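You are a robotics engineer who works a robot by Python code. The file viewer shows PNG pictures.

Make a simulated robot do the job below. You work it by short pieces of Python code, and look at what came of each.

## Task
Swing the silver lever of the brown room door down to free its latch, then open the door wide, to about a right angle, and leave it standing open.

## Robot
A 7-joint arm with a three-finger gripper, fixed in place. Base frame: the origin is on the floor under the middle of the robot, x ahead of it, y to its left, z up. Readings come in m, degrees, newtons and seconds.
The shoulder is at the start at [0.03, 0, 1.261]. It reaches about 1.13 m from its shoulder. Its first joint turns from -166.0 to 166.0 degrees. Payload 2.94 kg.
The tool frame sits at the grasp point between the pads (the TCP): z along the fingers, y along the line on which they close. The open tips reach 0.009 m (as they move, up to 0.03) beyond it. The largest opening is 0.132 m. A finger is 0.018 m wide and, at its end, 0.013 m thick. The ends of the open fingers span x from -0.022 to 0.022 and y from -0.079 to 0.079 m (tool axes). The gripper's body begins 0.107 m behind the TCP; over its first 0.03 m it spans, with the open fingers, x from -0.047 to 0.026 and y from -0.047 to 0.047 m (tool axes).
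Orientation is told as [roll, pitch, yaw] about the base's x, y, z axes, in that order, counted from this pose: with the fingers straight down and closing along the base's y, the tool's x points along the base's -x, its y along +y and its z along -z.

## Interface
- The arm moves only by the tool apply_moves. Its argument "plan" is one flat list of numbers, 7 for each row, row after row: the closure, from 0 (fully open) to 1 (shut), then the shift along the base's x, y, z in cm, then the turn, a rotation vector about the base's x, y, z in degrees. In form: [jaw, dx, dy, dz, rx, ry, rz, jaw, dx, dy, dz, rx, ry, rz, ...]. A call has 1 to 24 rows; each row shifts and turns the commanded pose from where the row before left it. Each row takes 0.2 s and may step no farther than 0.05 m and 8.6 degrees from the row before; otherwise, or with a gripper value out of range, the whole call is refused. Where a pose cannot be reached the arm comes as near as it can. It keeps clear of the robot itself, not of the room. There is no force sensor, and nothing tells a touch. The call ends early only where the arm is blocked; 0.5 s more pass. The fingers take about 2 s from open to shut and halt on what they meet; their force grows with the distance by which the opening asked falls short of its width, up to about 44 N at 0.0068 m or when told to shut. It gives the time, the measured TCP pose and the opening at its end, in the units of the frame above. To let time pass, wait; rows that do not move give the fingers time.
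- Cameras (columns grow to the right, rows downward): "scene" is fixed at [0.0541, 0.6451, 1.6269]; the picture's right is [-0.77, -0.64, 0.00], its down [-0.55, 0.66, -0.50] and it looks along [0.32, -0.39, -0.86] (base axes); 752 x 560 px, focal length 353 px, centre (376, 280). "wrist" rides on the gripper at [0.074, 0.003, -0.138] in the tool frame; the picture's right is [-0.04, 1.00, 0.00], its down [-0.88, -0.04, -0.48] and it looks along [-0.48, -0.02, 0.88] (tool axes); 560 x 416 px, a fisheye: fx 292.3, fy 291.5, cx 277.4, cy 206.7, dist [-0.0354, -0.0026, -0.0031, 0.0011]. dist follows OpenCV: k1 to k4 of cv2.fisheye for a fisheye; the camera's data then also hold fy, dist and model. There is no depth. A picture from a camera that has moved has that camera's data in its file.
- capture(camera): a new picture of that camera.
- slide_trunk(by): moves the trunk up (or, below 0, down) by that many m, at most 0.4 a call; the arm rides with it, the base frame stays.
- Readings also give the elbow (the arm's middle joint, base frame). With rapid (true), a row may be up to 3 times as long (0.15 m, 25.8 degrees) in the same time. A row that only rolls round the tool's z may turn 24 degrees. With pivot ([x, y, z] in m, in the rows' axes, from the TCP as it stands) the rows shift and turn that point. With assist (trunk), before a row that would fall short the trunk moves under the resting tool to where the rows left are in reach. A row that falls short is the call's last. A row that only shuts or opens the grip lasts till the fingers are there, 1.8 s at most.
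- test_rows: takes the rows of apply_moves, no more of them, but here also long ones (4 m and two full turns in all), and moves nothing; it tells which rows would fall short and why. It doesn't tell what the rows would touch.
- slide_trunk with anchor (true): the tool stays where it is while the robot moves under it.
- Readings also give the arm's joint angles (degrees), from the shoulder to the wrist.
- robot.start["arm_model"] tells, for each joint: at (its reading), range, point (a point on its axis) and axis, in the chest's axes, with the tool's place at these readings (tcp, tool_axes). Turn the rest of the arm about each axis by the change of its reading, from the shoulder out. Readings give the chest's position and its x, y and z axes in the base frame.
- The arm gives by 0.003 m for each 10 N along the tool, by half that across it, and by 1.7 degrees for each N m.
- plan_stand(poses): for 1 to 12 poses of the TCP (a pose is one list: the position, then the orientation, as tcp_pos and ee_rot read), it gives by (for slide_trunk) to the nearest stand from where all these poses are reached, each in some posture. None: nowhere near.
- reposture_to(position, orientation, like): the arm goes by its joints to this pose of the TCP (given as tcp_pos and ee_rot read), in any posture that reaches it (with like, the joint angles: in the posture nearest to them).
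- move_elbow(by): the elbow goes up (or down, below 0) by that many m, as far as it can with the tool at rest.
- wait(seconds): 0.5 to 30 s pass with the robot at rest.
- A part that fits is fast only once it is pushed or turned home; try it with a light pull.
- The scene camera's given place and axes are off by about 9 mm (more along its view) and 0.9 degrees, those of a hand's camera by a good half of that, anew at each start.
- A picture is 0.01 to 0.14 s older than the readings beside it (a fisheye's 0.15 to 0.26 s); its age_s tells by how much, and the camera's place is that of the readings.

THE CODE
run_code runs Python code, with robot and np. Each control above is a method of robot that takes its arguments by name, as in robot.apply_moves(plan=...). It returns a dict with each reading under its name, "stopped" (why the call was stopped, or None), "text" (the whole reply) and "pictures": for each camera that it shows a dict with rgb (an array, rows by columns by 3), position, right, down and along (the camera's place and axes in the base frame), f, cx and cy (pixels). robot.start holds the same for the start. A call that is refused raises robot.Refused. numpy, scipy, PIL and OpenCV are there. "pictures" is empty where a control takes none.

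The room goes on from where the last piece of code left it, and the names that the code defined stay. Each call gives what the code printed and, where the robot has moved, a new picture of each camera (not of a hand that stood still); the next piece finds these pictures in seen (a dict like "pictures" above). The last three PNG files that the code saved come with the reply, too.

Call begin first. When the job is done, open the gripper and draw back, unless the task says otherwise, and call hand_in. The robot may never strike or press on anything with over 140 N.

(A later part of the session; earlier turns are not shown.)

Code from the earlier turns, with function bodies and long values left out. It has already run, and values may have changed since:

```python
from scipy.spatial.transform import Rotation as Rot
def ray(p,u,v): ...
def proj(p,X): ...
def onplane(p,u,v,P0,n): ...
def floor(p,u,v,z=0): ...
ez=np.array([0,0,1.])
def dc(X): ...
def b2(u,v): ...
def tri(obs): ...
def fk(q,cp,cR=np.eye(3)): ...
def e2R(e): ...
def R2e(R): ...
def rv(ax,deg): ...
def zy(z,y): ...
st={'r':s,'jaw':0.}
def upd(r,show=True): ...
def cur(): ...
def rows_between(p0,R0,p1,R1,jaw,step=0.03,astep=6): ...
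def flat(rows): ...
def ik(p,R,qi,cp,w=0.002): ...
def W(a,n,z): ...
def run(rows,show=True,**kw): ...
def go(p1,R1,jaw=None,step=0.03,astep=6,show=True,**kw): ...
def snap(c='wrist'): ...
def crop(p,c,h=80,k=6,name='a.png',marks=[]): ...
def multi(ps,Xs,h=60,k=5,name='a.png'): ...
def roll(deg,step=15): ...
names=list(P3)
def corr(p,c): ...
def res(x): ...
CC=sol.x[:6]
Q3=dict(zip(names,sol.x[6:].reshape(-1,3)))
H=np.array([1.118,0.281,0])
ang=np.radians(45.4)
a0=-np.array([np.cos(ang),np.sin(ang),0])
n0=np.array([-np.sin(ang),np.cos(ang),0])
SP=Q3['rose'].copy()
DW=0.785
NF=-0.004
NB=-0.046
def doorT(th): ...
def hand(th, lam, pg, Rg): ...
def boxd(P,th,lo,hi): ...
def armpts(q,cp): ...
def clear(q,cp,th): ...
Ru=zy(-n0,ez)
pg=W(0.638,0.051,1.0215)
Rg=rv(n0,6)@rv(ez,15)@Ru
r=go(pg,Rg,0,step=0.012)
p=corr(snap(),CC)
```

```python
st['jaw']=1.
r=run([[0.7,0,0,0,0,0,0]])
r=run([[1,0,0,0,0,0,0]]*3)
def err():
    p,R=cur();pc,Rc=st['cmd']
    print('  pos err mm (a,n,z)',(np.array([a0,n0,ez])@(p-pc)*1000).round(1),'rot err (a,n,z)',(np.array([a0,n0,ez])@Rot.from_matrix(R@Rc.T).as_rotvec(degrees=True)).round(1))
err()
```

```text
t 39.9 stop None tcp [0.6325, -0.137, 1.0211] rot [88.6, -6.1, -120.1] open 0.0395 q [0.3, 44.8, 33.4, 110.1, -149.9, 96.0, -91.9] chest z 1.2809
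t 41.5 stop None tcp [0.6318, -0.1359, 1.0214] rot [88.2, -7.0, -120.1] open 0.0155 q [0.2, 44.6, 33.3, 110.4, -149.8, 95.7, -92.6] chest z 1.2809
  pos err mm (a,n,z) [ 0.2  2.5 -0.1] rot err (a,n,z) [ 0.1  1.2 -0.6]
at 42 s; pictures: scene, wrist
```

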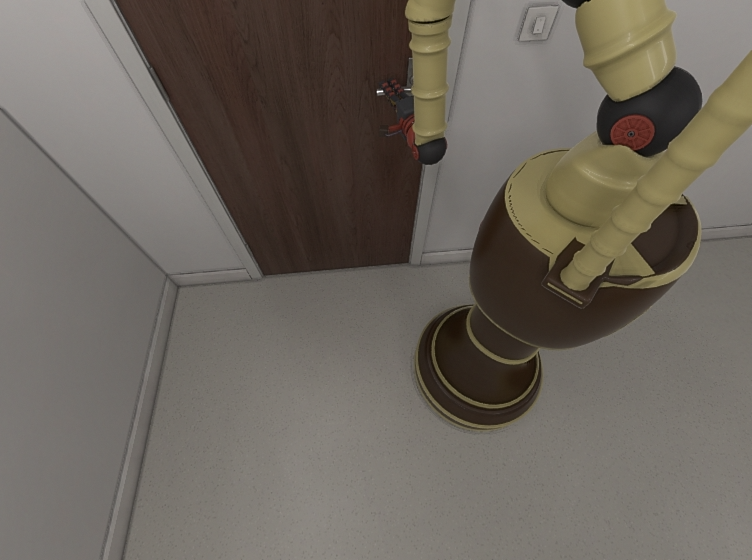

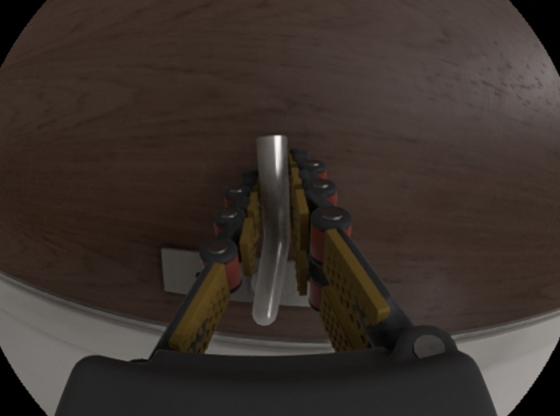

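```python
st['tl']=(0.,0.)
def path(th1,lam1,dth=1.0,dlam=2.5,n=None,ease=False):
    th0,lam0=st['tl']
    n=n or max(1,int(np.ceil(max(abs(th1-th0)/dth,abs(lam1-lam0)/dlam))))
    pp,RR=st['cmd'];rows=[]
    for k in np.arange(1,n+1)/n:
        if ease: k=0.5-0.5*np.cos(np.pi*k)
        p,R=hand(th0+k*(th1-th0),lam0+k*(lam1-lam0),pg,Rg)
        rows+=rows_between(pp,RR,p,R,st['jaw'],0.049,8.5);pp,RR=p,R
    return rows,(pp,RR)
def swing(th1,lam1,**kw):
    rows,end=path(th1,lam1,**kw)
    r=run(rows)
    if not r['stopped']: st['cmd']=end;st['tl']=(th1,lam1)
    print('th,lam',th1,lam1,end='');err()
    return r
def lev_err():
    p,R=cur();pc,Rc=st['cmd'];return (p-pc)@Rc[:,1]
for lam in [8,16,22,27]:
    r=swing(0,lam);print('  lag mm',round(lev_err()*1000,1))
    if r['stopped'] or lev_err()>0.006: break
```

```text
t 42.8 stop None tcp [0.6317, -0.1347, 1.0121] rot [86.5, -14.1, -119.8] open 0.0155 q [0.3, 45.3, 32.8, 110.2, -149.8, 94.1, -99.7] chest z 1.2814
th,lam 0 8  pos err mm (a,n,z) [-1.2  3.4  1.6] rot err (a,n,z) [ 0.3  0.5 -0.6]
  lag mm 1.9
t 43.9 stop None tcp [0.6308, -0.1382, 1.0025] rot [84.4, -21.7, -119.0] open 0.0155 q [0.1, 45.9, 32.2, 110.4, -149.2, 92.3, -107.2] chest z 1.2809
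th,lam 0 16  pos err mm (a,n,z) [-0.2  1.6  2.8] rot err (a,n,z) [ 0.5  0.4 -0.4]
  lag mm 2.7
t 45.0 stop None tcp [0.629, -0.1389, 0.9936] rot [82.6, -27.5, -118.2] open 0.0155 q [0.1, 46.4, 31.8, 110.5, -148.7, 91.1, -112.9] chest z 1.2809
th,lam 0 22  pos err mm (a,n,z) [-1.   2.3  1.8] rot err (a,n,z) [ 0.5  0.4 -0.3]
  lag mm 2.1
t 45.7 stop None tcp [0.6276, -0.1409, 0.987] rot [81.0, -32.0, -117.5] open 0.0155 q [0.1, 46.7, 31.5, 110.6, -148.2, 90.1, -117.4] chest z 1.2805
th,lam 0 27  pos err mm (a,n,z) [-1.3  1.9  1.5] rot err (a,n,z) [ 0.5  0.1 -0.3]
  lag mm 2.0
at 46 s; pictures: scene, wrist
```

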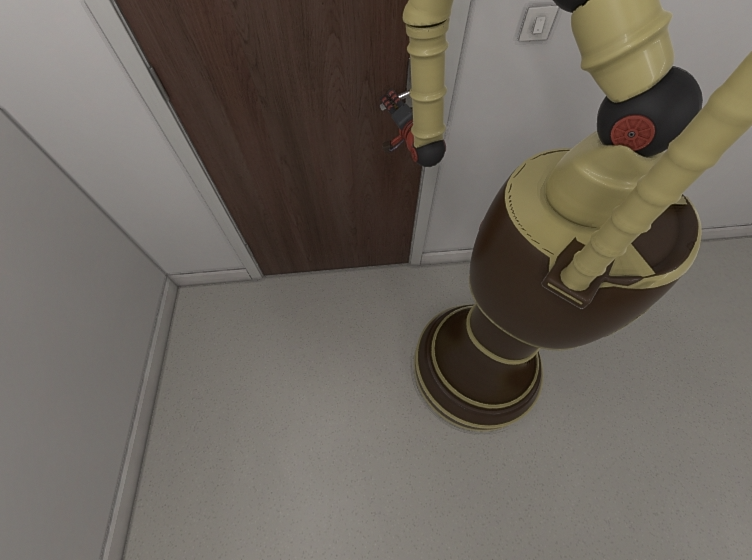

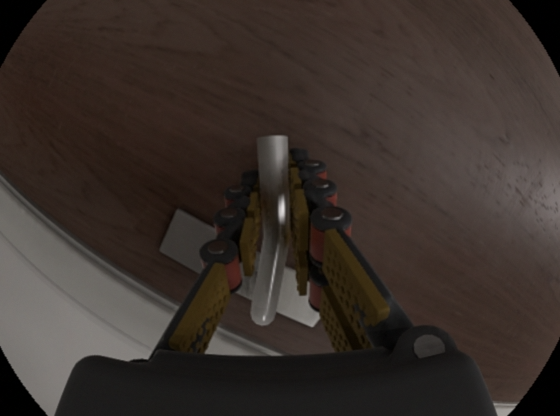

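```python
for lam in [30,33,36,39,42,45]:
    r=swing(0,lam);print('  lag mm',round(lev_err()*1000,1))
    if r['stopped'] or lev_err()>0.0042 or r['opening']>0.018: break
```

```text
t 46.4 stop None tcp [0.6266, -0.1414, 0.9835] rot [79.9, -34.7, -116.8] open 0.0155 q [0.1, 46.9, 31.3, 110.8, -147.9, 89.5, -120.2] chest z 1.2805
th,lam 0 30  pos err mm (a,n,z) [-2.2  2.3  1.7] rot err (a,n,z) [ 0.5 -0.  -0.2]
  lag mm 2.7
t 47.2 stop None tcp [0.6263, -0.1444, 0.9812] rot [79.0, -37.5, -116.2] open 0.0155 q [0.1, 47.2, 31.1, 110.8, -147.6, 89.1, -122.9] chest z 1.2811
th,lam 0 33  pos err mm (a,n,z) [-2.   0.4  3. ] rot err (a,n,z) [ 0.6 -0.2 -0.1]
  lag mm 3.6
t 47.8 stop None tcp [0.6238, -0.1448, 0.976] rot [77.6, -40.3, -115.5] open 0.0155 q [0.1, 47.4, 30.9, 110.8, -147.1, 88.5, -125.8] chest z 1.2811
th,lam 0 36  pos err mm (a,n,z) [-2.2  1.9  1.2] rot err (a,n,z) [ 0.5 -0.2 -0.3]
  lag mm 2.4
t 48.6 stop None tcp [0.6227, -0.1457, 0.9729] rot [76.2, -43.4, -114.6] open 0.0155 q [0.0, 47.7, 30.7, 110.8, -146.5, 87.9, -128.8] chest z 1.2803
th,lam 0 39  pos err mm (a,n,z) [-3.3  2.1  1.4] rot err (a,n,z) [ 0.6  0.1 -0.3]
  lag mm 3.3
t 49.4 stop None tcp [0.6194, -0.1498, 0.9702] rot [74.7, -46.2, -113.4] open 0.0155 q [0.0, 47.9, 30.5, 110.9, -146.1, 87.4, -131.6] chest z 1.2803
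th,lam 0 42  pos err mm (a,n,z) [-0.7  1.5  1.9] rot err (a,n,z) [ 0.6  0.1 -0.1]
  lag mm 1.8
t 50.1 stop None tcp [0.6194, -0.1498, 0.9703] rot [74.6, -47.0, -113.2] open 0.0155 q [0.1, 48.0, 30.5, 110.8, -146.1, 87.4, -132.6] chest z 1.2803
th,lam 0 45  pos err mm (a,n,z) [-3.5  1.5  5.1] rot err (a,n,z) [ 0.8 -2.1  0.1]
  lag mm 5.9
at 50 s; pictures: scene, wrist
```

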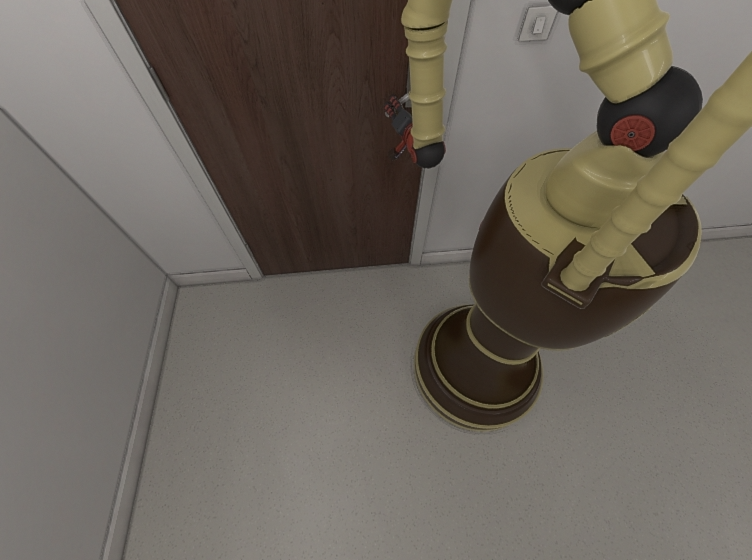

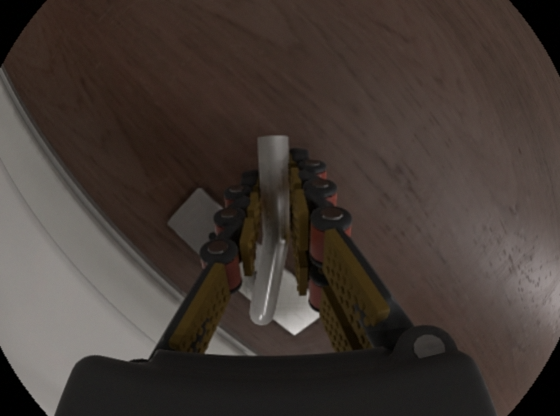

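```python
swing(0,42.5)
for th in [0.8,1.8,3.5,6]:
    r=swing(th,42.5,dth=0.4)
    e=(cur()[0]-st['cmd'][0])@n0
    if r['stopped'] or e<-0.005: print('held back');break
```

```text
t 50.5 stop None tcp [0.6194, -0.1498, 0.9703] rot [74.9, -46.7, -113.5] open 0.0155 q [0.0, 48.0, 30.6, 110.7, -146.0, 87.6, -132.1] chest z 1.2801
th,lam 0 42.5  pos err mm (a,n,z) [-1.2  1.5  2.5] rot err (a,n,z) [ 0.9  0.  -0. ]
t 51.3 stop None tcp [0.6133, -0.1403, 0.9685] rot [75.0, -46.4, -114.4] open 0.0155 q [-1.7, 47.9, 30.9, 111.1, -143.4, 87.8, -131.3] chest z 1.2808
th,lam 0.8 42.5  pos err mm (a,n,z) [-2.9  3.4  0.7] rot err (a,n,z) [ 0.9 -0.3 -0.1]
t 52.2 stop None tcp [0.6075, -0.1329, 0.9705] rot [74.7, -46.6, -115.3] open 0.0155 q [-3.5, 47.7, 31.2, 111.4, -140.8, 87.8, -130.6] chest z 1.2808
th,lam 1.8 42.5  pos err mm (a,n,z) [-2.9  1.2  2.7] rot err (a,n,z) [ 0.7  0.  -0.2]
t 53.5 stop None tcp [0.5952, -0.1173, 0.9694] rot [75.0, -46.5, -117.2] open 0.0155 q [-7.1, 47.6, 31.6, 111.8, -135.6, 87.7, -129.4] chest z 1.2808
th,lam 3.5 42.5  pos err mm (a,n,z) [-3.   1.5  1.6] rot err (a,n,z) [ 0.9 -0.1 -0.2]
t 55.3 stop None tcp [0.579, -0.0931, 0.969] rot [74.8, -46.6, -119.6] open 0.0155 q [-12.4, 47.4, 31.9, 112.2, -128.1, 86.8, -128.1] chest z 1.2813
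th,lam 6 42.5  pos err mm (a,n,z) [-4.2  1.6  1.2] rot err (a,n,z) [ 0.8  0.  -0.2]
at 55 s; pictures: scene, wrist
```

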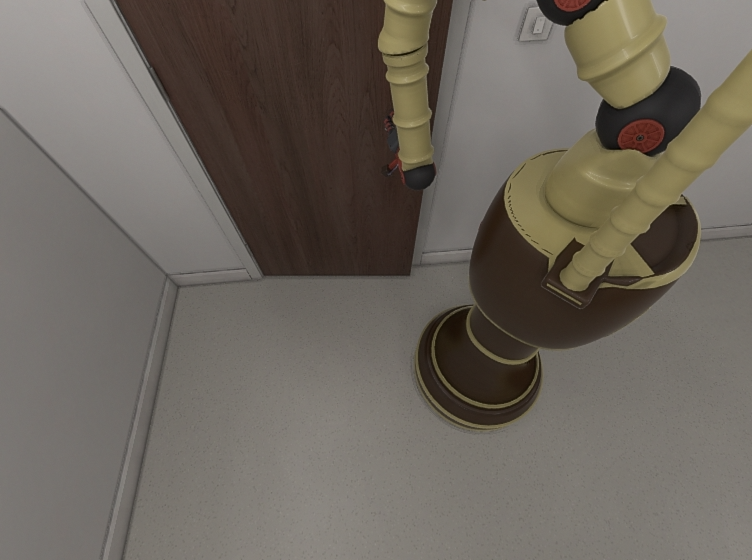

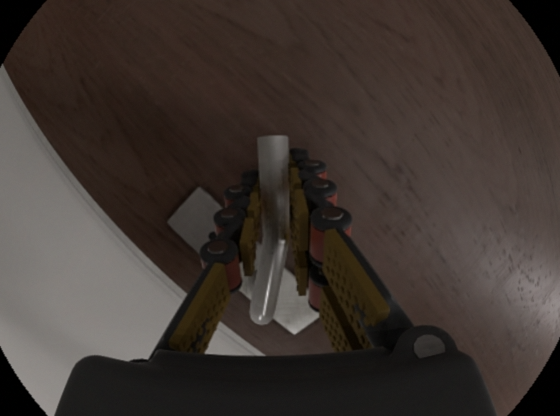

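```python
swing(8,42.5,dth=0.5)
swing(8,0.5,dlam=3)
for th in [14,20]:
    r=swing(th,0.5,n=9,ease=True)
    if r['stopped'] or np.linalg.norm(cur()[0]-st['cmd'][0])>0.008: print('check');break
rows,_=path(40,0.5,dth=2)
print(robot.test_rows(plan=flat(rows))['text'])
```

```text
t 56.5 stop None tcp [0.5657, -0.0737, 0.9696] rot [74.9, -46.5, -121.7] open 0.0155 q [-16.8, 47.3, 31.9, 112.1, -121.7, 85.6, -127.3] chest z 1.2812
th,lam 8 42.5  pos err mm (a,n,z) [-4.1  2.1  1.8] rot err (a,n,z) [ 0.8 -0.  -0.2]
t 59.6 stop None tcp [0.5815, -0.0634, 1.0224] rot [88.2, -7.5, -128.4] open 0.0155 q [-16.8, 42.6, 36.8, 110.4, -124.6, 94.0, -89.3] chest z 1.2803
th,lam 8 0.5  pos err mm (a,n,z) [-2.8  0.9  1.6] rot err (a,n,z) [ 0.   1.2 -0.9]
t 61.6 stop None tcp [0.5476, -0.0047, 1.0209] rot [88.1, -7.4, -134.4] open 0.0155 q [-29.2, 43.0, 35.8, 108.7, -106.3, 90.4, -89.9] chest z 1.2806
th,lam 14 0.5  pos err mm (a,n,z) [-2.8  1.7  0.1] rot err (a,n,z) [-0.2  1.1 -0.9]
t 63.7 stop None tcp [0.5212, 0.0553, 1.0201] rot [88.3, -7.3, -140.0] open 0.0155 q [-39.3, 44.5, 33.4, 104.8, -90.4, 88.4, -94.2] chest z 1.2809
th,lam 20 0.5  pos err mm (a,n,z) [-2.3  0.3 -0.7] rot err (a,n,z) [-0.1  1.  -0.5]
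every row is in reach
at 64 s; pictures: scene, wrist
```

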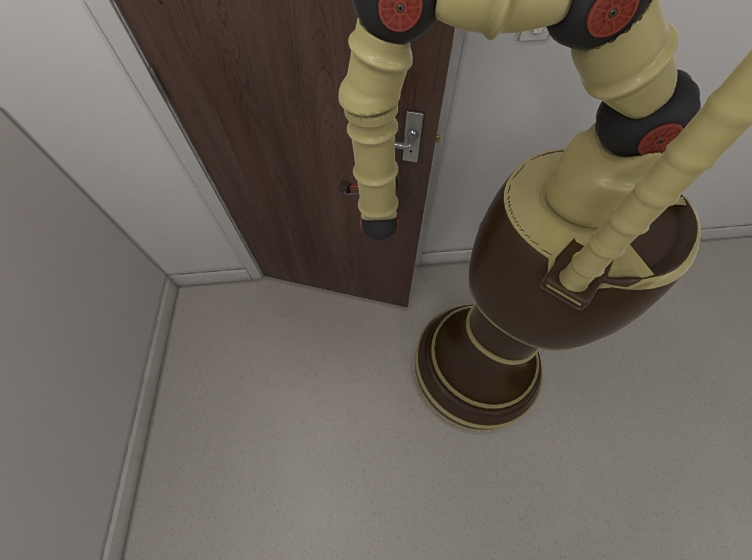

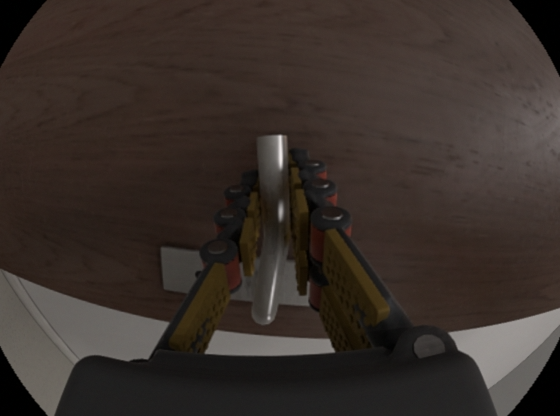

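```python
X=floor(seen['scene'],408,307,0.01);print(X,np.linalg.norm((X-H)[:2]),np.degrees(np.arctan2((X-H)@n0,(X-H)@a0)))
print('base rim',[np.linalg.norm(floor(seen['scene'],*uv,0.02)[:2]).round(3) for uv in [(416,360),(425,330),(445,311),(480,428)]])
for th in [27,34,40]:
    r=swing(th,0.5,n=10,ease=True)
    print('  clr',clear(np.array(r['joint angles']),np.array(r['chest position']),th))
    if r['stopped'] or np.linalg.norm(cur()[0]-st['cmd'][0])>0.008: print('check');break
```

```text
[ 0.4313 -0.0635  0.01  ] 0.7683136053127765 18.756725679379407
base rim [np.float64(0.271), np.float64(0.291), np.float64(0.316), np.float64(0.249)]
t 66.2 stop None tcp [0.4986, 0.1313, 1.0223] rot [88.3, -7.3, -147.1] open 0.0155 q [-48.0, 47.9, 29.1, 97.5, -74.6, 89.7, -102.1] chest z 1.2806
th,lam 27 0.5  pos err mm (a,n,z) [-3.8  0.8  1.5] rot err (a,n,z) [-0.2  1.  -0.6]
  clr 0.1257227968548157
t 68.6 stop None tcp [0.4852, 0.2071, 1.0204] rot [88.4, -7.4, -154.1] open 0.0155 q [-53.1, 53.5, 24.0, 87.5, -63.0, 95.1, -110.2] chest z 1.2806
th,lam 34 0.5  pos err mm (a,n,z) [-3.5 -0.4 -0.4] rot err (a,n,z) [-0.3  1.1 -0.6]
  clr 0.11087556092571371
t 71.0 stop None tcp [0.4812, 0.2734, 1.0221] rot [88.3, -7.4, -160.1] open 0.0155 q [-55.8, 60.0, 19.0, 76.8, -55.8, 102.2, -116.6] chest z 1.2814
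th,lam 40 0.5  pos err mm (a,n,z) [-3.4 -1.1  1.3] rot err (a,n,z) [-0.5  1.  -0.6]
  clr 0.06698935497997999
at 71 s; pictures: scene, wrist
```

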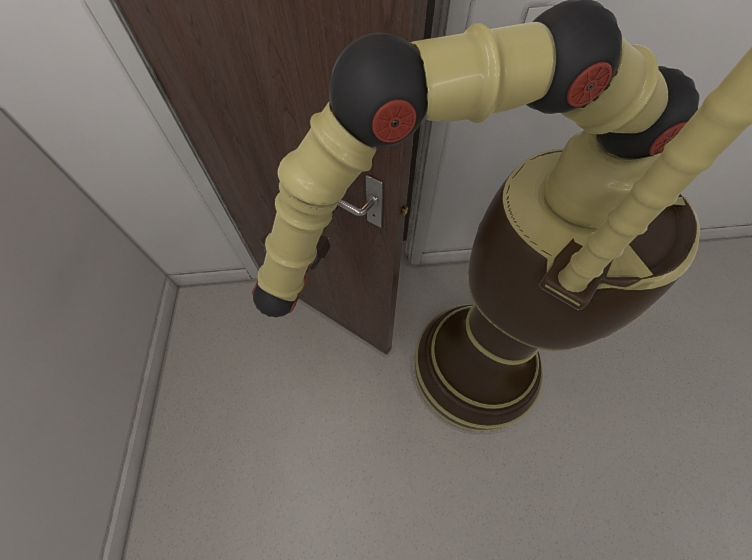

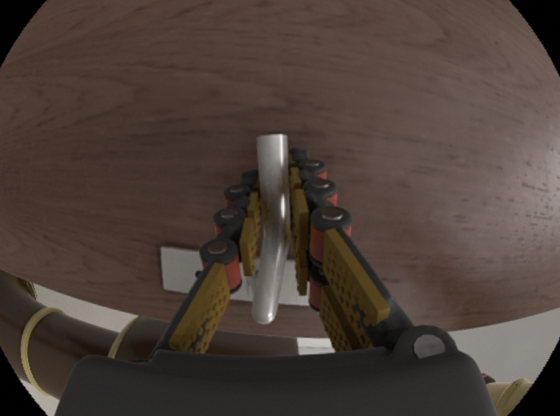

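```python
def Wd(th,a,n,z): return doorT(th)[0](W(a,n,z))
def dcd(th,X): return dc(doorT(-th)[0](np.array(X)))
pw=corr(seen['wrist'],CC)
nd=rv(ez,-40)@n0
for uv in [(200,331),(310,337),(450,325)]:
    print(dcd(40,onplane(pw,*uv,Wd(40,0.7,NF,1),nd)))
print(dcd(40,floor(seen['scene'],387,354,0.01)),dcd(40,floor(seen['scene'],392,347,0.01)))
cp=np.array(st['r']['chest position'])
print(st['r']['text'])
for q in [[-70,-30,20,140,0,50,0],[-70,-40,25,140,0,55,0],[-70,-35,40,130,0,45,0],[-70,-20,10,145,0,45,0]]:
    P,R=fk(np.array(q,float),cp);print(q,np.c_[np.hypot(P[:,0]-.03,P[:,1]),P[:,2]].round(2).tolist(),R[:,2].round(2))
    print([round(clear(np.array([b]+q[1:],float),cp,40),3) for b in range(-70,30,10)])
```

```text
[ 0.7814 -0.004   0.9612]
[ 0.7756 -0.004   1.0662]
[ 0.767  -0.004   1.2241]
[ 0.7636 -0.0127  0.01  ] [ 0.7643 -0.055   0.01  ]
clock: 71.0
tcp_pos: [0.4812, 0.2734, 1.0221]
ee_rot: [88.3, -7.4, -160.1]
opening: 0.0155
joint angles: [-55.8, 60.0, 19.0, 76.8, -55.8, 102.2, -116.6]
elbow: [0.2674, 0.3455, 1.3957]
joints allow a turn about the tool's z of: [290.0, -50.0]
trunk travel left (down, up): [-0.346, 0.194]
chest position: [0.0094, 0.0058, 1.2814]
chest axes: [[1.0, -0.0001, -0.0074], [0.0, 1.0, -0.0054], [0.0074, 0.0054, 1.0]]
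[-70, -30, 20, 140, 0, 50, 0] [[0.01, 1.1], [0.01, 1.28], [0.11, 1.48], [0.11, 1.7], [0.02, 1.65], [0.23, 1.47], [0.23, 1.4], [0.24, 1.2]] [ 0.    0.01 -1.  ]
[np.float64(0.167), np.float64(0.129), np.float64(0.098), np.float64(0.072), np.float64(0.058), np.float64(0.064), np.float64(0.088), np.float64(0.122), np.float64(0.161), np.float64(0.202)]
[-70, -40, 25, 140, 0, 55, 0] [[0.01, 1.1], [0.01, 1.28], [0.14, 1.45], [0.16, 1.68], [0.03, 1.64], [0.2, 1.48], [0.2, 1.41], [0.2, 1.21]] [ 0.    0.01 -1.  ]
[np.float64(0.178), np.float64(0.148), np.float64(0.121), np.float64(0.1), np.float64(0.09), np.float64(0.095), np.float64(0.112), np.float64(0.138), np.float64(0.17), np.float64(0.204)]
[-70, -35, 40, 130, 0, 45, 0] [[0.01, 1.1], [0.01, 1.28], [0.13, 1.47], [0.07, 1.68], [0.06, 1.62], [0.25, 1.42], [0.26, 1.35], [0.26, 1.16]] [ 0.    0.01 -1.  ]
[np.float64(0.162), np.float64(0.12), np.float64(0.083), np.float64(0.055), np.float64(0.037), np.float64(0.045), np.float64(0.075), np.float64(0.115), np.float64(0.158), np.float64(0.203)]
[-70, -20, 10, 145, 0, 45, 0] [[0.01, 1.1], [0.01, 1.28], [0.08, 1.49], [0.08, 1.72], [0.05, 1.66], [0.25, 1.46], [0.25, 1.39], [0.25, 1.19]] [ 0.    0.01 -1.  ]
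[np.float64(0.163), np.float64(0.123), np.float64(0.088), np.float64(0.061), np.float64(0.044), np.float64(0.052), np.float64(0.079), np.float64(0.117), np.float64(0.159), np.float64(0.202)]
at 71 s; pictures: none, as the robot has not moved
```

```python
DW=0.79
def wallclear(q,cp):
    p,r=armpts(q,cp)
    return (boxd(p,0,np.array([0.78,-0.15,0]),np.array([3,0.02,3]))-r).min()
def down(b,r,z):
    b=np.radians(b);er=np.array([np.cos(b),np.sin(b),0])
    return np.array([.035,0,z])+r*er, zy(-ez,-er)
pc,Rc=st['cmd']
Rb=lambda th,off: rv(ez,-th-off)@zy(n0,ez)
route=[(pc-0.07*Rc[:,2],Rc),
       (np.array([0.36,0.42,1.06]),rv(Rc[:,0],0)@zy([0.2,-0.65,-0.73],[0.3,-0.7,0.7])),
       down(60,0.48,1.15),down(58,0.32,1.21),down(55,0.22,1.23),down(35,0.21,1.23),down(15,0.21,1.23),down(-5,0.23,1.23),down(-25,0.30,1.2),
       (np.array([0.38,-0.08,1.10]),zy([0.3,0.6,-0.74],[0.0,0.75,0.6])),
       (Wd(40,0.69,-0.2,1.04),Rb(40,25))]
def sim(route,th,q=None,pR=None,cp=None):
    q=np.array(st['r']['joint angles']) if q is None else q
    cp=np.array(st['r']['chest position']) if cp is None else cp
    pp,RR=pR or st['cmd']
    for p,R in route:
        cl=[];wl=[];es=[]
        for k in np.linspace(0,1,6)[1:]:
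            Rk=Rot.from_rotvec(k*Rot.from_matrix(R@RR.T).as_rotvec()).as_matrix()@RR
            q,e=ik(pp+k*(p-pp),Rk,q,cp);cl.append(clear(q,cp,th));wl.append(wallclear(q,cp));es.append(e)
        print(p.round(2),q.round(0),'err %.3f door %.3f wall %.3f'%(max(es),min(cl),min(wl)))
        pp,RR=p,R
def test(route):
    pp,RR=st['cmd'];rows=[]
    for p,R in route:
        rows+=rows_between(pp,RR,p,R,st['jaw'],0.2,40);pp,RR=p,R
    print(len(rows),robot.test_rows(plan=flat(rows))['text'])
sim(route,40);test(route)
```

```text
[0.45 0.34 1.02] [ -61.   66.   16.   69.  -52.  107. -120.] err 0.000 door 0.071 wall 0.478
[0.36 0.42 1.06] [ -66.   41.   16.   83.  -28.   77. -121.] err 0.000 door 0.102 wall 0.478
[0.28 0.42 1.15] [-60.   7.  20. 109.  -0.  44. -90.] err 0.000 door 0.096 wall 0.478
[0.2  0.27 1.21] [-58. -16.  18. 130.  -0.  49. -90.] err 0.000 door 0.037 wall 0.463
[0.16 0.18 1.23] [-55. -31.  14. 142.  -0.  55. -90.] err 0.000 door 0.041 wall 0.457
[0.21 0.12 1.23] [-35. -33.  14. 143.  -0.  56. -89.] err 0.000 door 0.080 wall 0.409
[0.24 0.05 1.23] [-16. -33.  14. 143.  -0.  56. -89.] err 0.000 door 0.079 wall 0.351
[ 0.26 -0.02  1.23] [  5. -30.  14. 141.  -0.  55. -89.] err 0.000 door 0.098 wall 0.298
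[ 0.31 -0.13  1.2 ] [ 25. -19.  18. 133.  -0.  47. -89.] err 0.000 door 0.157 wall 0.216
[ 0.38 -0.08  1.1 ] [ 42.   2.  31. 125.  56.  51. -84.] err 0.000 door 0.230 wall 0.135
[0.45 0.02 1.04] [ 36.  40.  40. 102.  73.  89. -92.] err 0.000 door 0.217 wall 0.087
16 every row is in reach
at 71 s; pictures: scene, wrist
```

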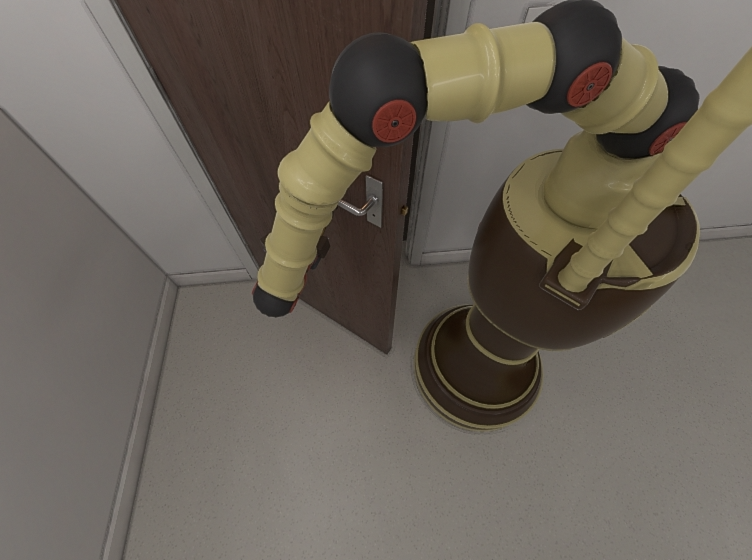

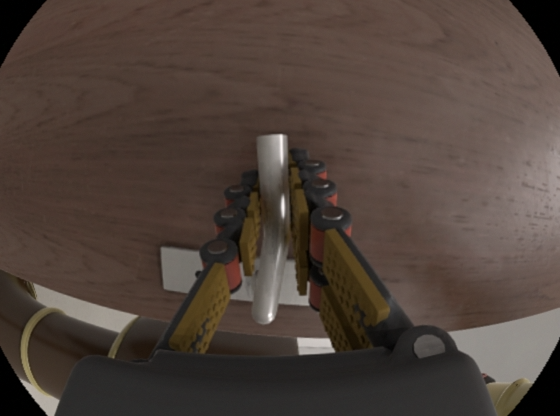

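```python
st['jaw']=0.5
run([[0.5,0,0,0,0,0,0]]*2)
go(*route[0],step=0.015)
pa=corr(snap(),CC)
robot.wait(seconds=2)
pb=corr(snap(),CC)
f40=doorT(40)[0]
crop(pa,(277,207),130,4,'a.png',[f40(Q3[k]) for k in['tip','key','pTR','pBL','pTL','pBR']])
crop(pb,(277,207),130,4,'b.png',[f40(Q3[k]) for k in['tip','key','pTR','pBL','pTL','pBR']])
```

```text
t 72.9 stop None tcp [0.4762, 0.2729, 1.021] rot [88.6, -6.4, -160.1] open 0.0664 q [-55.9, 60.2, 19.1, 76.6, -55.6, 102.4, -115.8] chest z 1.281
t 74.4 stop None tcp [0.4519, 0.3402, 1.0247] rot [88.6, -6.5, -160.1] open 0.0664 q [-60.7, 64.6, 15.8, 69.7, -52.2, 107.5, -119.3] chest z 1.2804
a.png origin 147 77 k 4
b.png origin 147 77 k 4
at 77 s; pictures: scene, wrist, a.png, b.png
```

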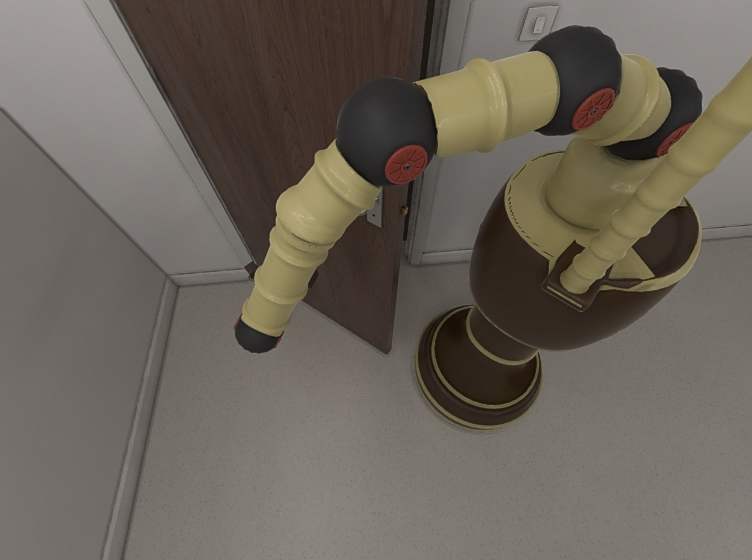

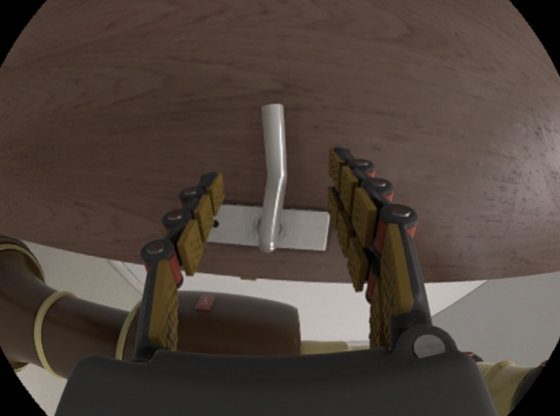

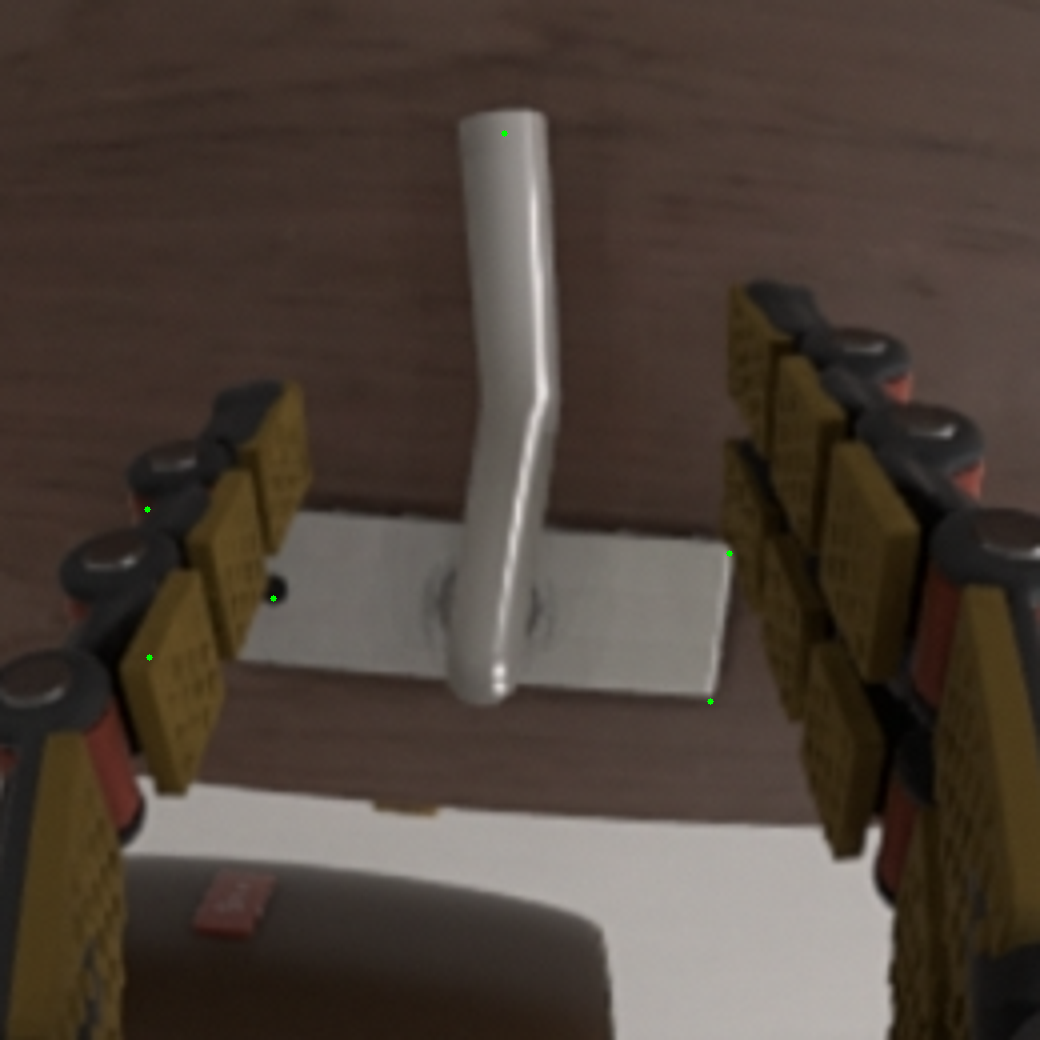

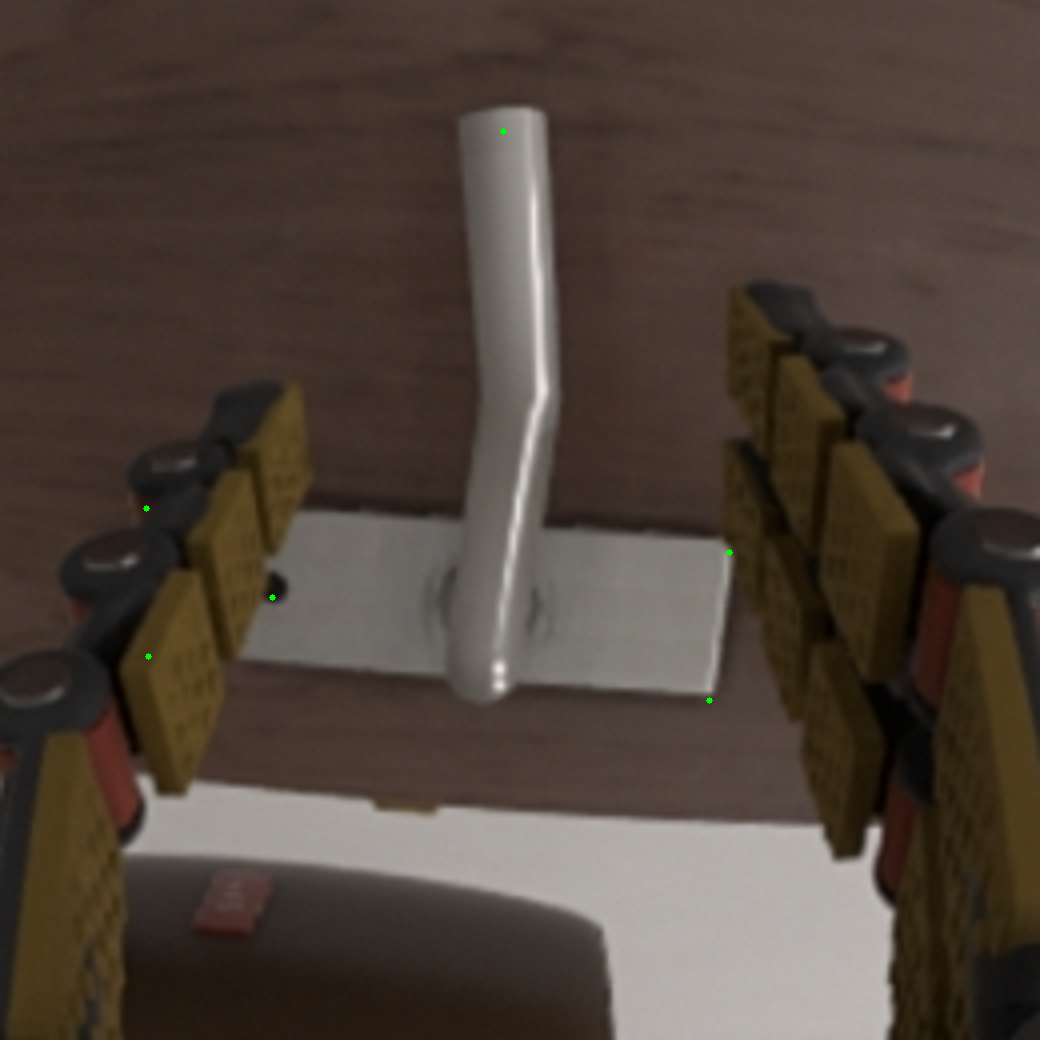

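```python
route2=[route[1],down(68,0.47,1.15),down(68,0.32,1.21),down(62,0.215,1.23)]
sim(route2,40);test(route2)
def follow(rt,th,minc=0.035,**kw):
    for p,R in rt:
        r=go(p,R,**kw)
        q=np.array(r['joint angles']);c=np.array(r['chest position'])
        d,w=clear(q,c,th),wallclear(q,c);e=np.linalg.norm(cur()[0]-p)
        print('   door %.3f wall %.3f err %.3f'%(d,w,e))
        if r['stopped'] or min(d,w)<minc or e>0.01: print('HALT');return False
    return True
st['jaw']=0.8
follow(route2,40,step=0.025,astep=5)
```

```text
[0.36 0.42 1.06] [ -65.   40.   16.   83.  -28.   77. -121.] err 0.000 door 0.105 wall 0.482
[0.21 0.44 1.15] [-68.   6.  20. 111.   0.  44. -90.] err 0.000 door 0.120 wall 0.482
[0.15 0.3  1.21] [-67. -16.  18. 130.   0.  49. -91.] err 0.000 door 0.093 wall 0.458
[0.14 0.19 1.23] [-61. -32.  14. 143.  -0.  56. -91.] err 0.000 door 0.085 wall 0.449
6 every row is in reach
t 79.9 stop None tcp [0.3574, 0.4202, 1.0624] rot [43.2, -3.8, -159.8] open 0.0263 q [-65.2, 38.5, 16.4, 83.7, -27.3, 77.9, -121.7] chest z 1.2743
   door 0.121 wall 0.482 err 0.004
t 83.0 stop None tcp [0.2099, 0.4373, 1.1525] rot [0.1, -0.6, 158.0] open 0.0263 q [-67.4, 3.2, 20.5, 110.0, 0.9, 46.1, -91.2] chest z 1.2655
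   door 0.144 wall 0.482 err 0.003
t 85.6 stop None tcp [0.1517, 0.2972, 1.2104] rot [0.2, -0.7, 158.1] open 0.0263 q [-67.2, -18.6, 18.3, 128.4, 0.9, 52.0, -91.4] chest z 1.266
   door 0.094 wall 0.454 err 0.003
t 87.9 stop None tcp [0.1345, 0.1924, 1.2312] rot [0.1, -0.8, 152.2] open 0.0263 q [-60.7, -34.2, 14.6, 139.5, 1.0, 60.2, -91.9] chest z 1.2581
   door 0.106 wall 0.445 err 0.003
at 88 s; pictures: scene, wrist
```

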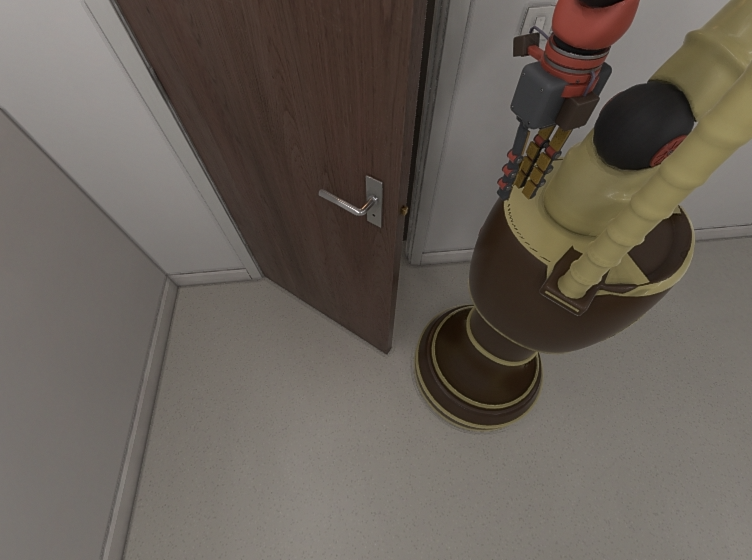

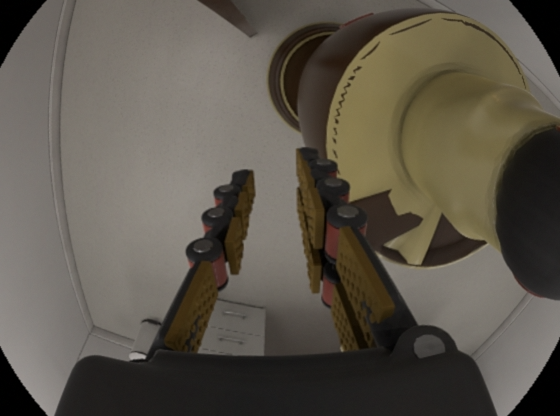

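```python
route3=[down(45,0.215,1.23),down(30,0.215,1.23),down(15,0.215,1.23),down(-3,0.235,1.23),down(-22,0.31,1.2)]
sim(route3,40);test(route3)
follow(route3,40,step=0.02,astep=4)
```

```text
[0.19 0.15 1.23] [-45. -33.  15. 139.  -0.  60. -90.] err 0.000 door 0.085 wall 0.446
[0.22 0.11 1.23] [-30. -33.  15. 139.  -0.  60. -90.] err 0.000 door 0.071 wall 0.392
[0.24 0.06 1.23] [-16. -33.  15. 139.  -0.  60. -89.] err 0.000 door 0.072 wall 0.348
[ 0.27 -0.01  1.23] [  2. -30.  16. 137.  -0.  58. -88.] err 0.000 door 0.093 wall 0.297
[ 0.32 -0.12  1.2 ] [ 21. -19.  19. 129.  -0.  51. -88.] err 0.000 door 0.147 wall 0.209
5 every row is in reach
t 89.4 stop None tcp [0.1847, 0.154, 1.2309] rot [0.1, -0.9, 135.1] open 0.0263 q [-43.6, -34.7, 14.1, 138.7, 1.0, 61.9, -92.2] chest z 1.2493
   door 0.094 wall 0.444 err 0.003
t 90.7 stop None tcp [0.2192, 0.1087, 1.2306] rot [0.2, -0.8, 120.4] open 0.0263 q [-28.8, -34.5, 14.3, 138.6, 1.0, 61.7, -92.1] chest z 1.25
   door 0.077 wall 0.389 err 0.002
t 91.9 stop None tcp [0.24, 0.0575, 1.2314] rot [0.1, -1.1, 105.4] open 0.0263 q [-13.7, -34.7, 14.4, 138.6, 1.3, 61.8, -92.3] chest z 1.2514
   door 0.095 wall 0.345 err 0.004
t 93.5 stop None tcp [0.266, -0.0114, 1.2306] rot [0.3, -0.7, 87.4] open 0.0263 q [4.0, -31.5, 15.5, 136.7, 1.0, 59.5, -92.0] chest z 1.258
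   door 0.140 wall 0.295 err 0.004
t 95.8 stop None tcp [0.3199, -0.1144, 1.2008] rot [0.3, -0.5, 68.4] open 0.0263 q [22.2, -20.5, 19.5, 128.9, 0.7, 52.3, -91.1] chest z 1.2577
   door 0.222 wall 0.208 err 0.003
at 96 s; pictures: scene, wrist
```

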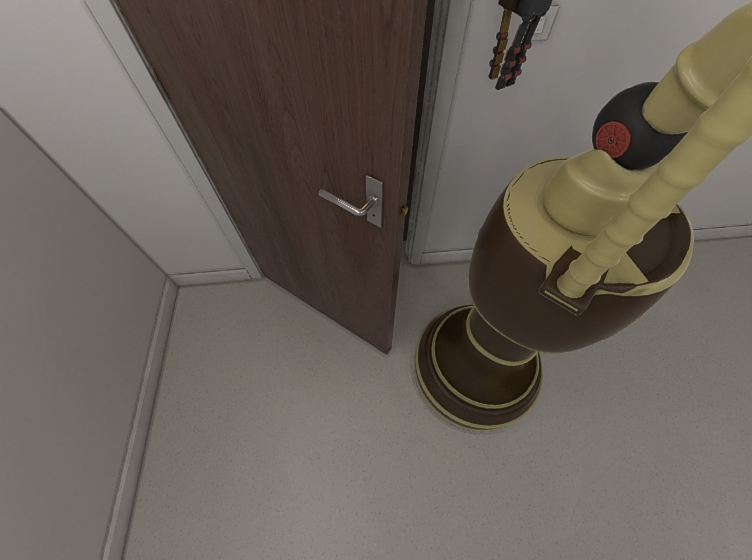

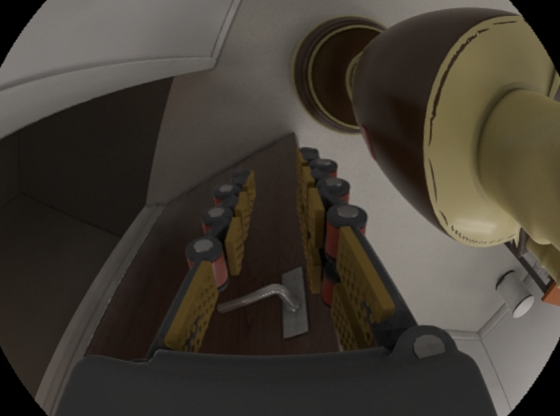

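```python
VB=[corr(seen['wrist'],CC)]
route4=route[-2:]
sim(route4,40);test(route4)
st['jaw']=0.
follow(route4,40,step=0.02,astep=5)
VB.append(corr(snap(),CC))
def mirror(X,nm=-0.025):
    a,n,z=dc(X);return W(a,2*nm-n,z)
FB=[crop(p,proj(p,Wd(40,0.68,-0.08,1.01)),h,k,n,[f40(mirror(Q3[k])) for k in['tip','key','pTR','pBL','pTL','pBR']]) for p,n,h,k in zip(VB,['a.png','b.png'],[60,120],[8,4])]
```

```text
[ 0.38 -0.08  1.1 ] [ 41.  -2.  32. 124.  54.  53. -79.] err 0.000 door 0.231 wall 0.133
[0.45 0.02 1.04] [ 35.  35.  42. 102.  75.  90. -89.] err 0.000 door 0.217 wall 0.098
5 every row is in reach
t 100.3 stop None tcp [0.3777, -0.0786, 1.0998] rot [40.5, -14.3, -11.5] open 0.1322 q [42.5, -2.6, 32.0, 124.8, 54.0, 53.9, -80.2] chest z 1.2541
   door 0.265 wall 0.145 err 0.003
t 103.0 stop None tcp [0.4477, 0.0173, 1.0412] rot [90.1, -0.2, -20.4] open 0.1322 q [36.2, 34.2, 42.9, 102.8, 74.2, 90.2, -90.4] chest z 1.2586
   door 0.221 wall 0.098 err 0.003
a.png origin 207 235 k 8
b.png origin 121 -19 k 4
at 104 s; pictures: scene, wrist, a.png, b.png
```

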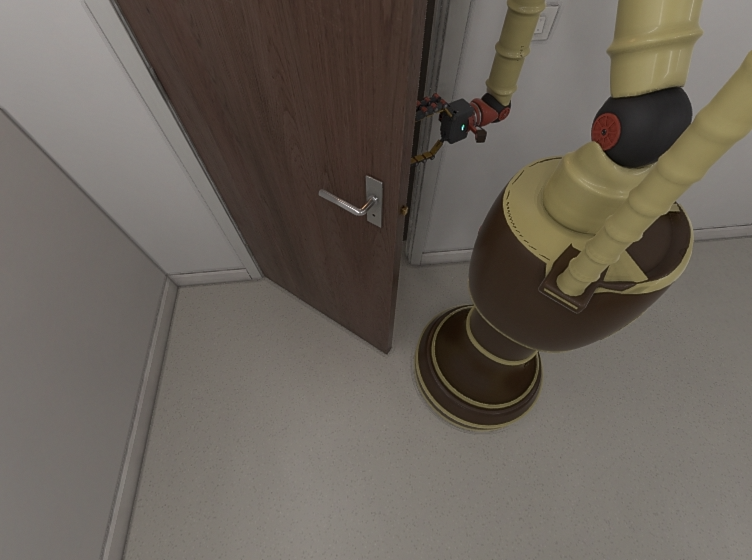

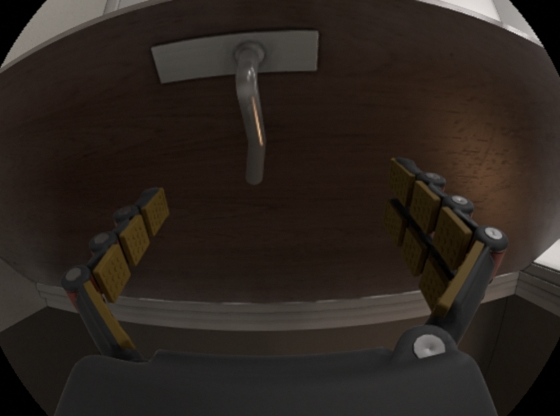

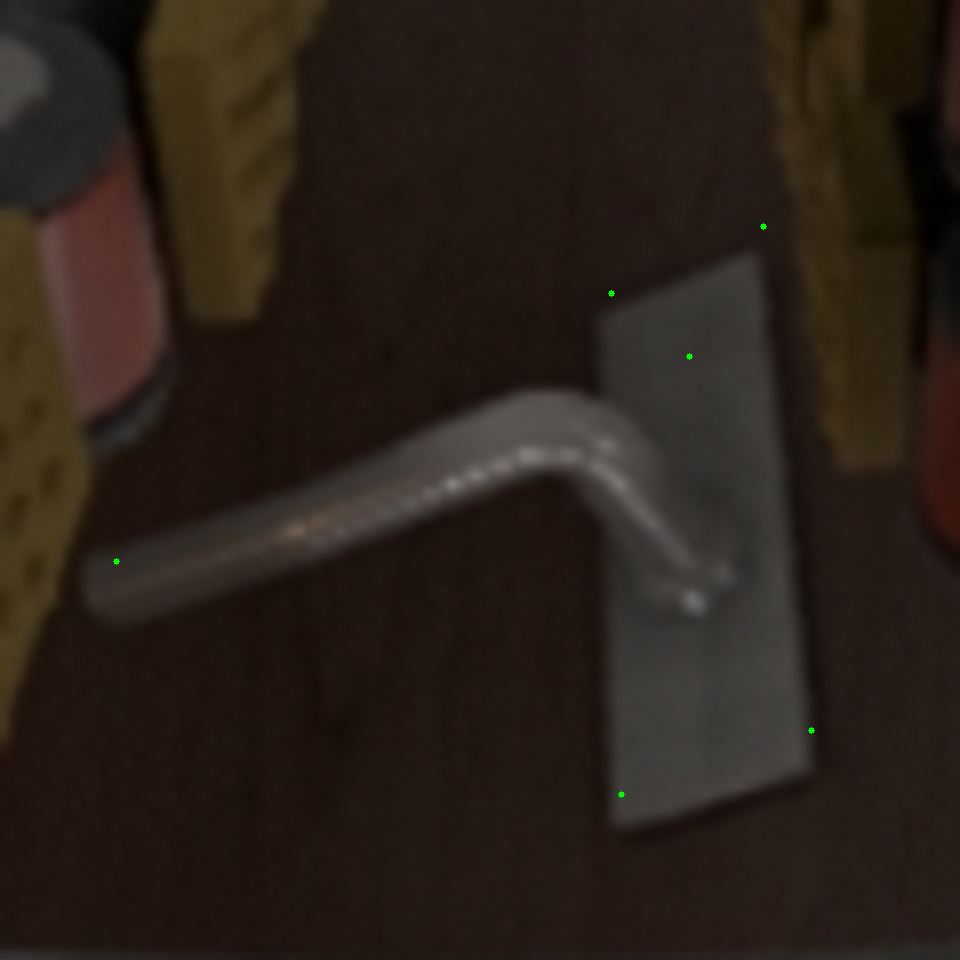

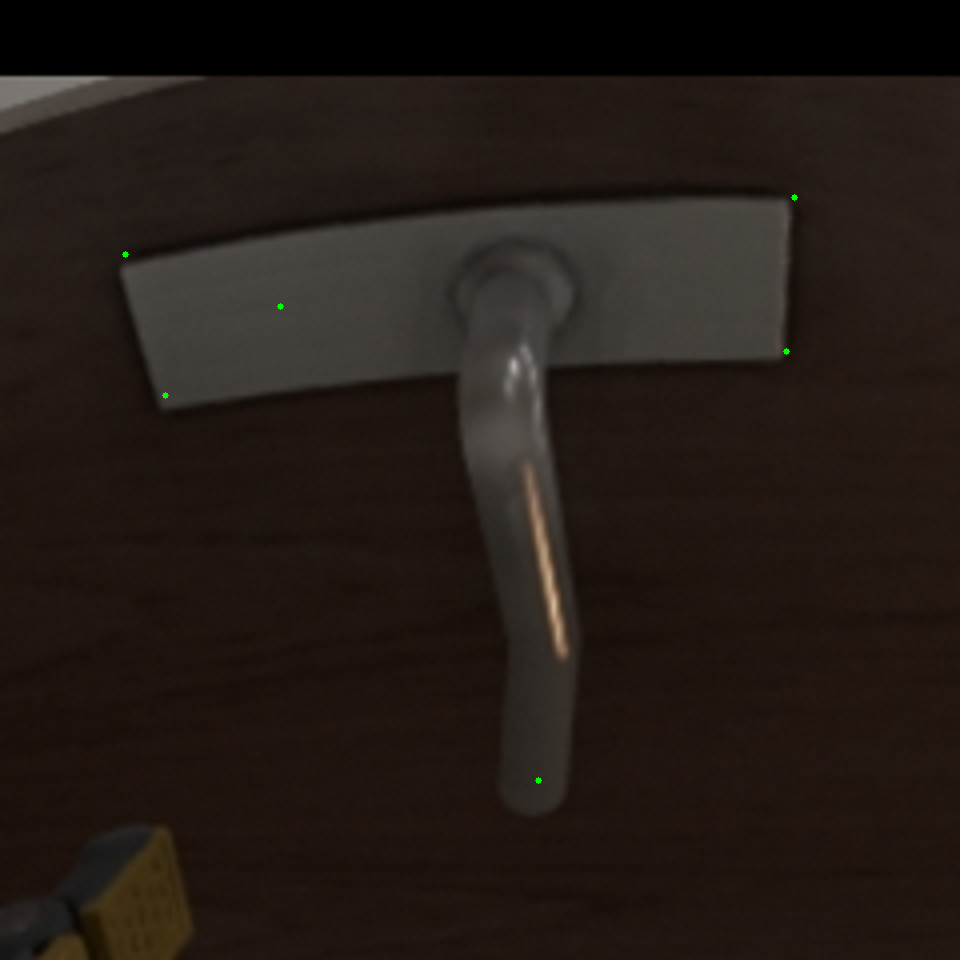

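```python
fb={'pTR':[(813,768),(790,201)],'pTL':[(614,828),(783,357)],'pBR':[(755,252),(122,270)],'pBL':[(600,316),(163,408)],'tip':[(112,590),(533,787)],'bend':[(305,527),(543,652)]}
B3={}
for k,uv in fb.items():
    X,e=tri([(VB[i],*FB[i](*uv[i])) for i in range(2)]);B3[k]=dcd(40,X);print(k,B3[k],dc(Q3[k]),np.round(e,1).tolist())
cp=np.array(st['r']['chest position'])
for off in [5,10,15]:
    pgb=W(0.637,-0.096,1.0215);Rgb=rv(n0,7)@rv(ez,-off)@zy(n0,ez)
    q=np.array(st['r']['joint angles']);print(off)
    for th in [40,50,60,70,80,90,93]:
        p,R=hand(th,0,pgb,Rgb);q,e=ik(p,R,q,cp);P,_=fk(q,cp)
        print('  ',th,q.round(0),round(e,3),'door',round(clear(q,cp,th),3),'wall',round(wallclear(q,cp),3),'wr',round(np.hypot(*P[5][:2]),2))
```

```text
pTR [ 0.7321 -0.0418  1.0804] [0.7369 0.0025 1.0798] [[-0.0, -0.0], [-0.0, -0.0]]
pTL [ 0.6901 -0.043   1.0803] [0.6965 0.002  1.0798] [[0.1, -0.0], [-0.0, 0.1]]
pBR [ 0.7299 -0.0396  0.9232] [0.7379 0.0016 0.9307] [[-0.1, -0.0], [-0.1, -0.2]]
pBL [ 0.6881 -0.0403  0.9239] [0.697  0.0008 0.9305] [[-0.1, -0.0], [-0.0, -0.1]]
tip [ 0.5923 -0.0924  1.0144] [0.6017 0.0505 1.0167] [[-0.7, -0.3], [0.1, -1.3]]
bend [ 0.6466 -0.0981  1.0218] [0.6553 0.0571 1.024 ] [[-1.4, -0.4], [0.1, -2.5]]
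5
   40 [ 16.  42.  37.  92.  73.  92. -75.] 0.0 door 0.124 wall 0.078 wr 0.52
   50 [  3.  37.  42. 101.  97.  89. -84.] 0.0 door 0.125 wall 0.199 wr 0.43
   60 [-16.  36.  44. 104. 126.  92. -87.] 0.0 door 0.125 wall 0.327 wr 0.4
   70 [-35.  38.  42. 100. 154.  89. -83.] 0.0 door 0.125 wall 0.438 wr 0.43
   80 [-43.  15.  95.  39. 164.  59. -75.] 0.034 door 0.126 wall 0.472 wr 0.52
   90 [-45.  34.  95.   2. 164.  38. -70.] 0.081 door 0.117 wall 0.474 wr 0.63
   93 [-45.  39.  88.   2. 164.  35. -70.] 0.096 door 0.116 wall 0.475 wr 0.66
10
   40 [ 17.  41.  38.  95.  77.  90. -77.] 0.0 door 0.123 wall 0.091 wr 0.49
   50 [  3.  36.  44. 104. 102.  89. -86.] 0.0 door 0.123 wall 0.208 wr 0.41
   60 [-18.  35.  45. 106. 133.  93. -88.] 0.0 door 0.123 wall 0.342 wr 0.38
   70 [-38.  37.  42. 101. 162.  89. -83.] 0.0 door 0.123 wall 0.453 wr 0.42
   80 [-42.  14.  95.  40. 164.  57. -75.] 0.057 door 0.126 wall 0.471 wr 0.52
   90 [-45.  33.  95.   2. 164.  36. -70.] 0.105 door 0.114 wall 0.474 wr 0.64
   93 [-45.  38.  88.   2. 164.  32. -69.] 0.119 door 0.115 wall 0.474 wr 0.66
15
   40 [ 18.  39.  40.  98.  82.  88. -79.] 0.0 door 0.121 wall 0.107 wr 0.47
   50 [  2.  34.  45. 106. 108.  90. -89.] 0.0 door 0.121 wall 0.219 wr 0.39
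   60 [-21.  34.  46. 108. 141.  94. -88.] 0.0 door 0.121 wall 0.359 wr 0.36
   70 [-38.   4.  95.  63. 164.  70. -78.] 0.016 door 0.125 wall 0.455 wr 0.42
   80 [-42.  13.  95.  40. 164.  55. -74.] 0.081 door 0.127 wall 0.469 wr 0.52
   90 [-45.  32.  95.   2. 164.  33. -69.] 0.128 door 0.111 wall 0.473 wr 0.64
   93 [-45.  36.  89.   2. 164.  30. -68.] 0.142 door 0.113 wall 0.474 wr 0.67
at 104 s; pictures: none, as the robot has not moved
```

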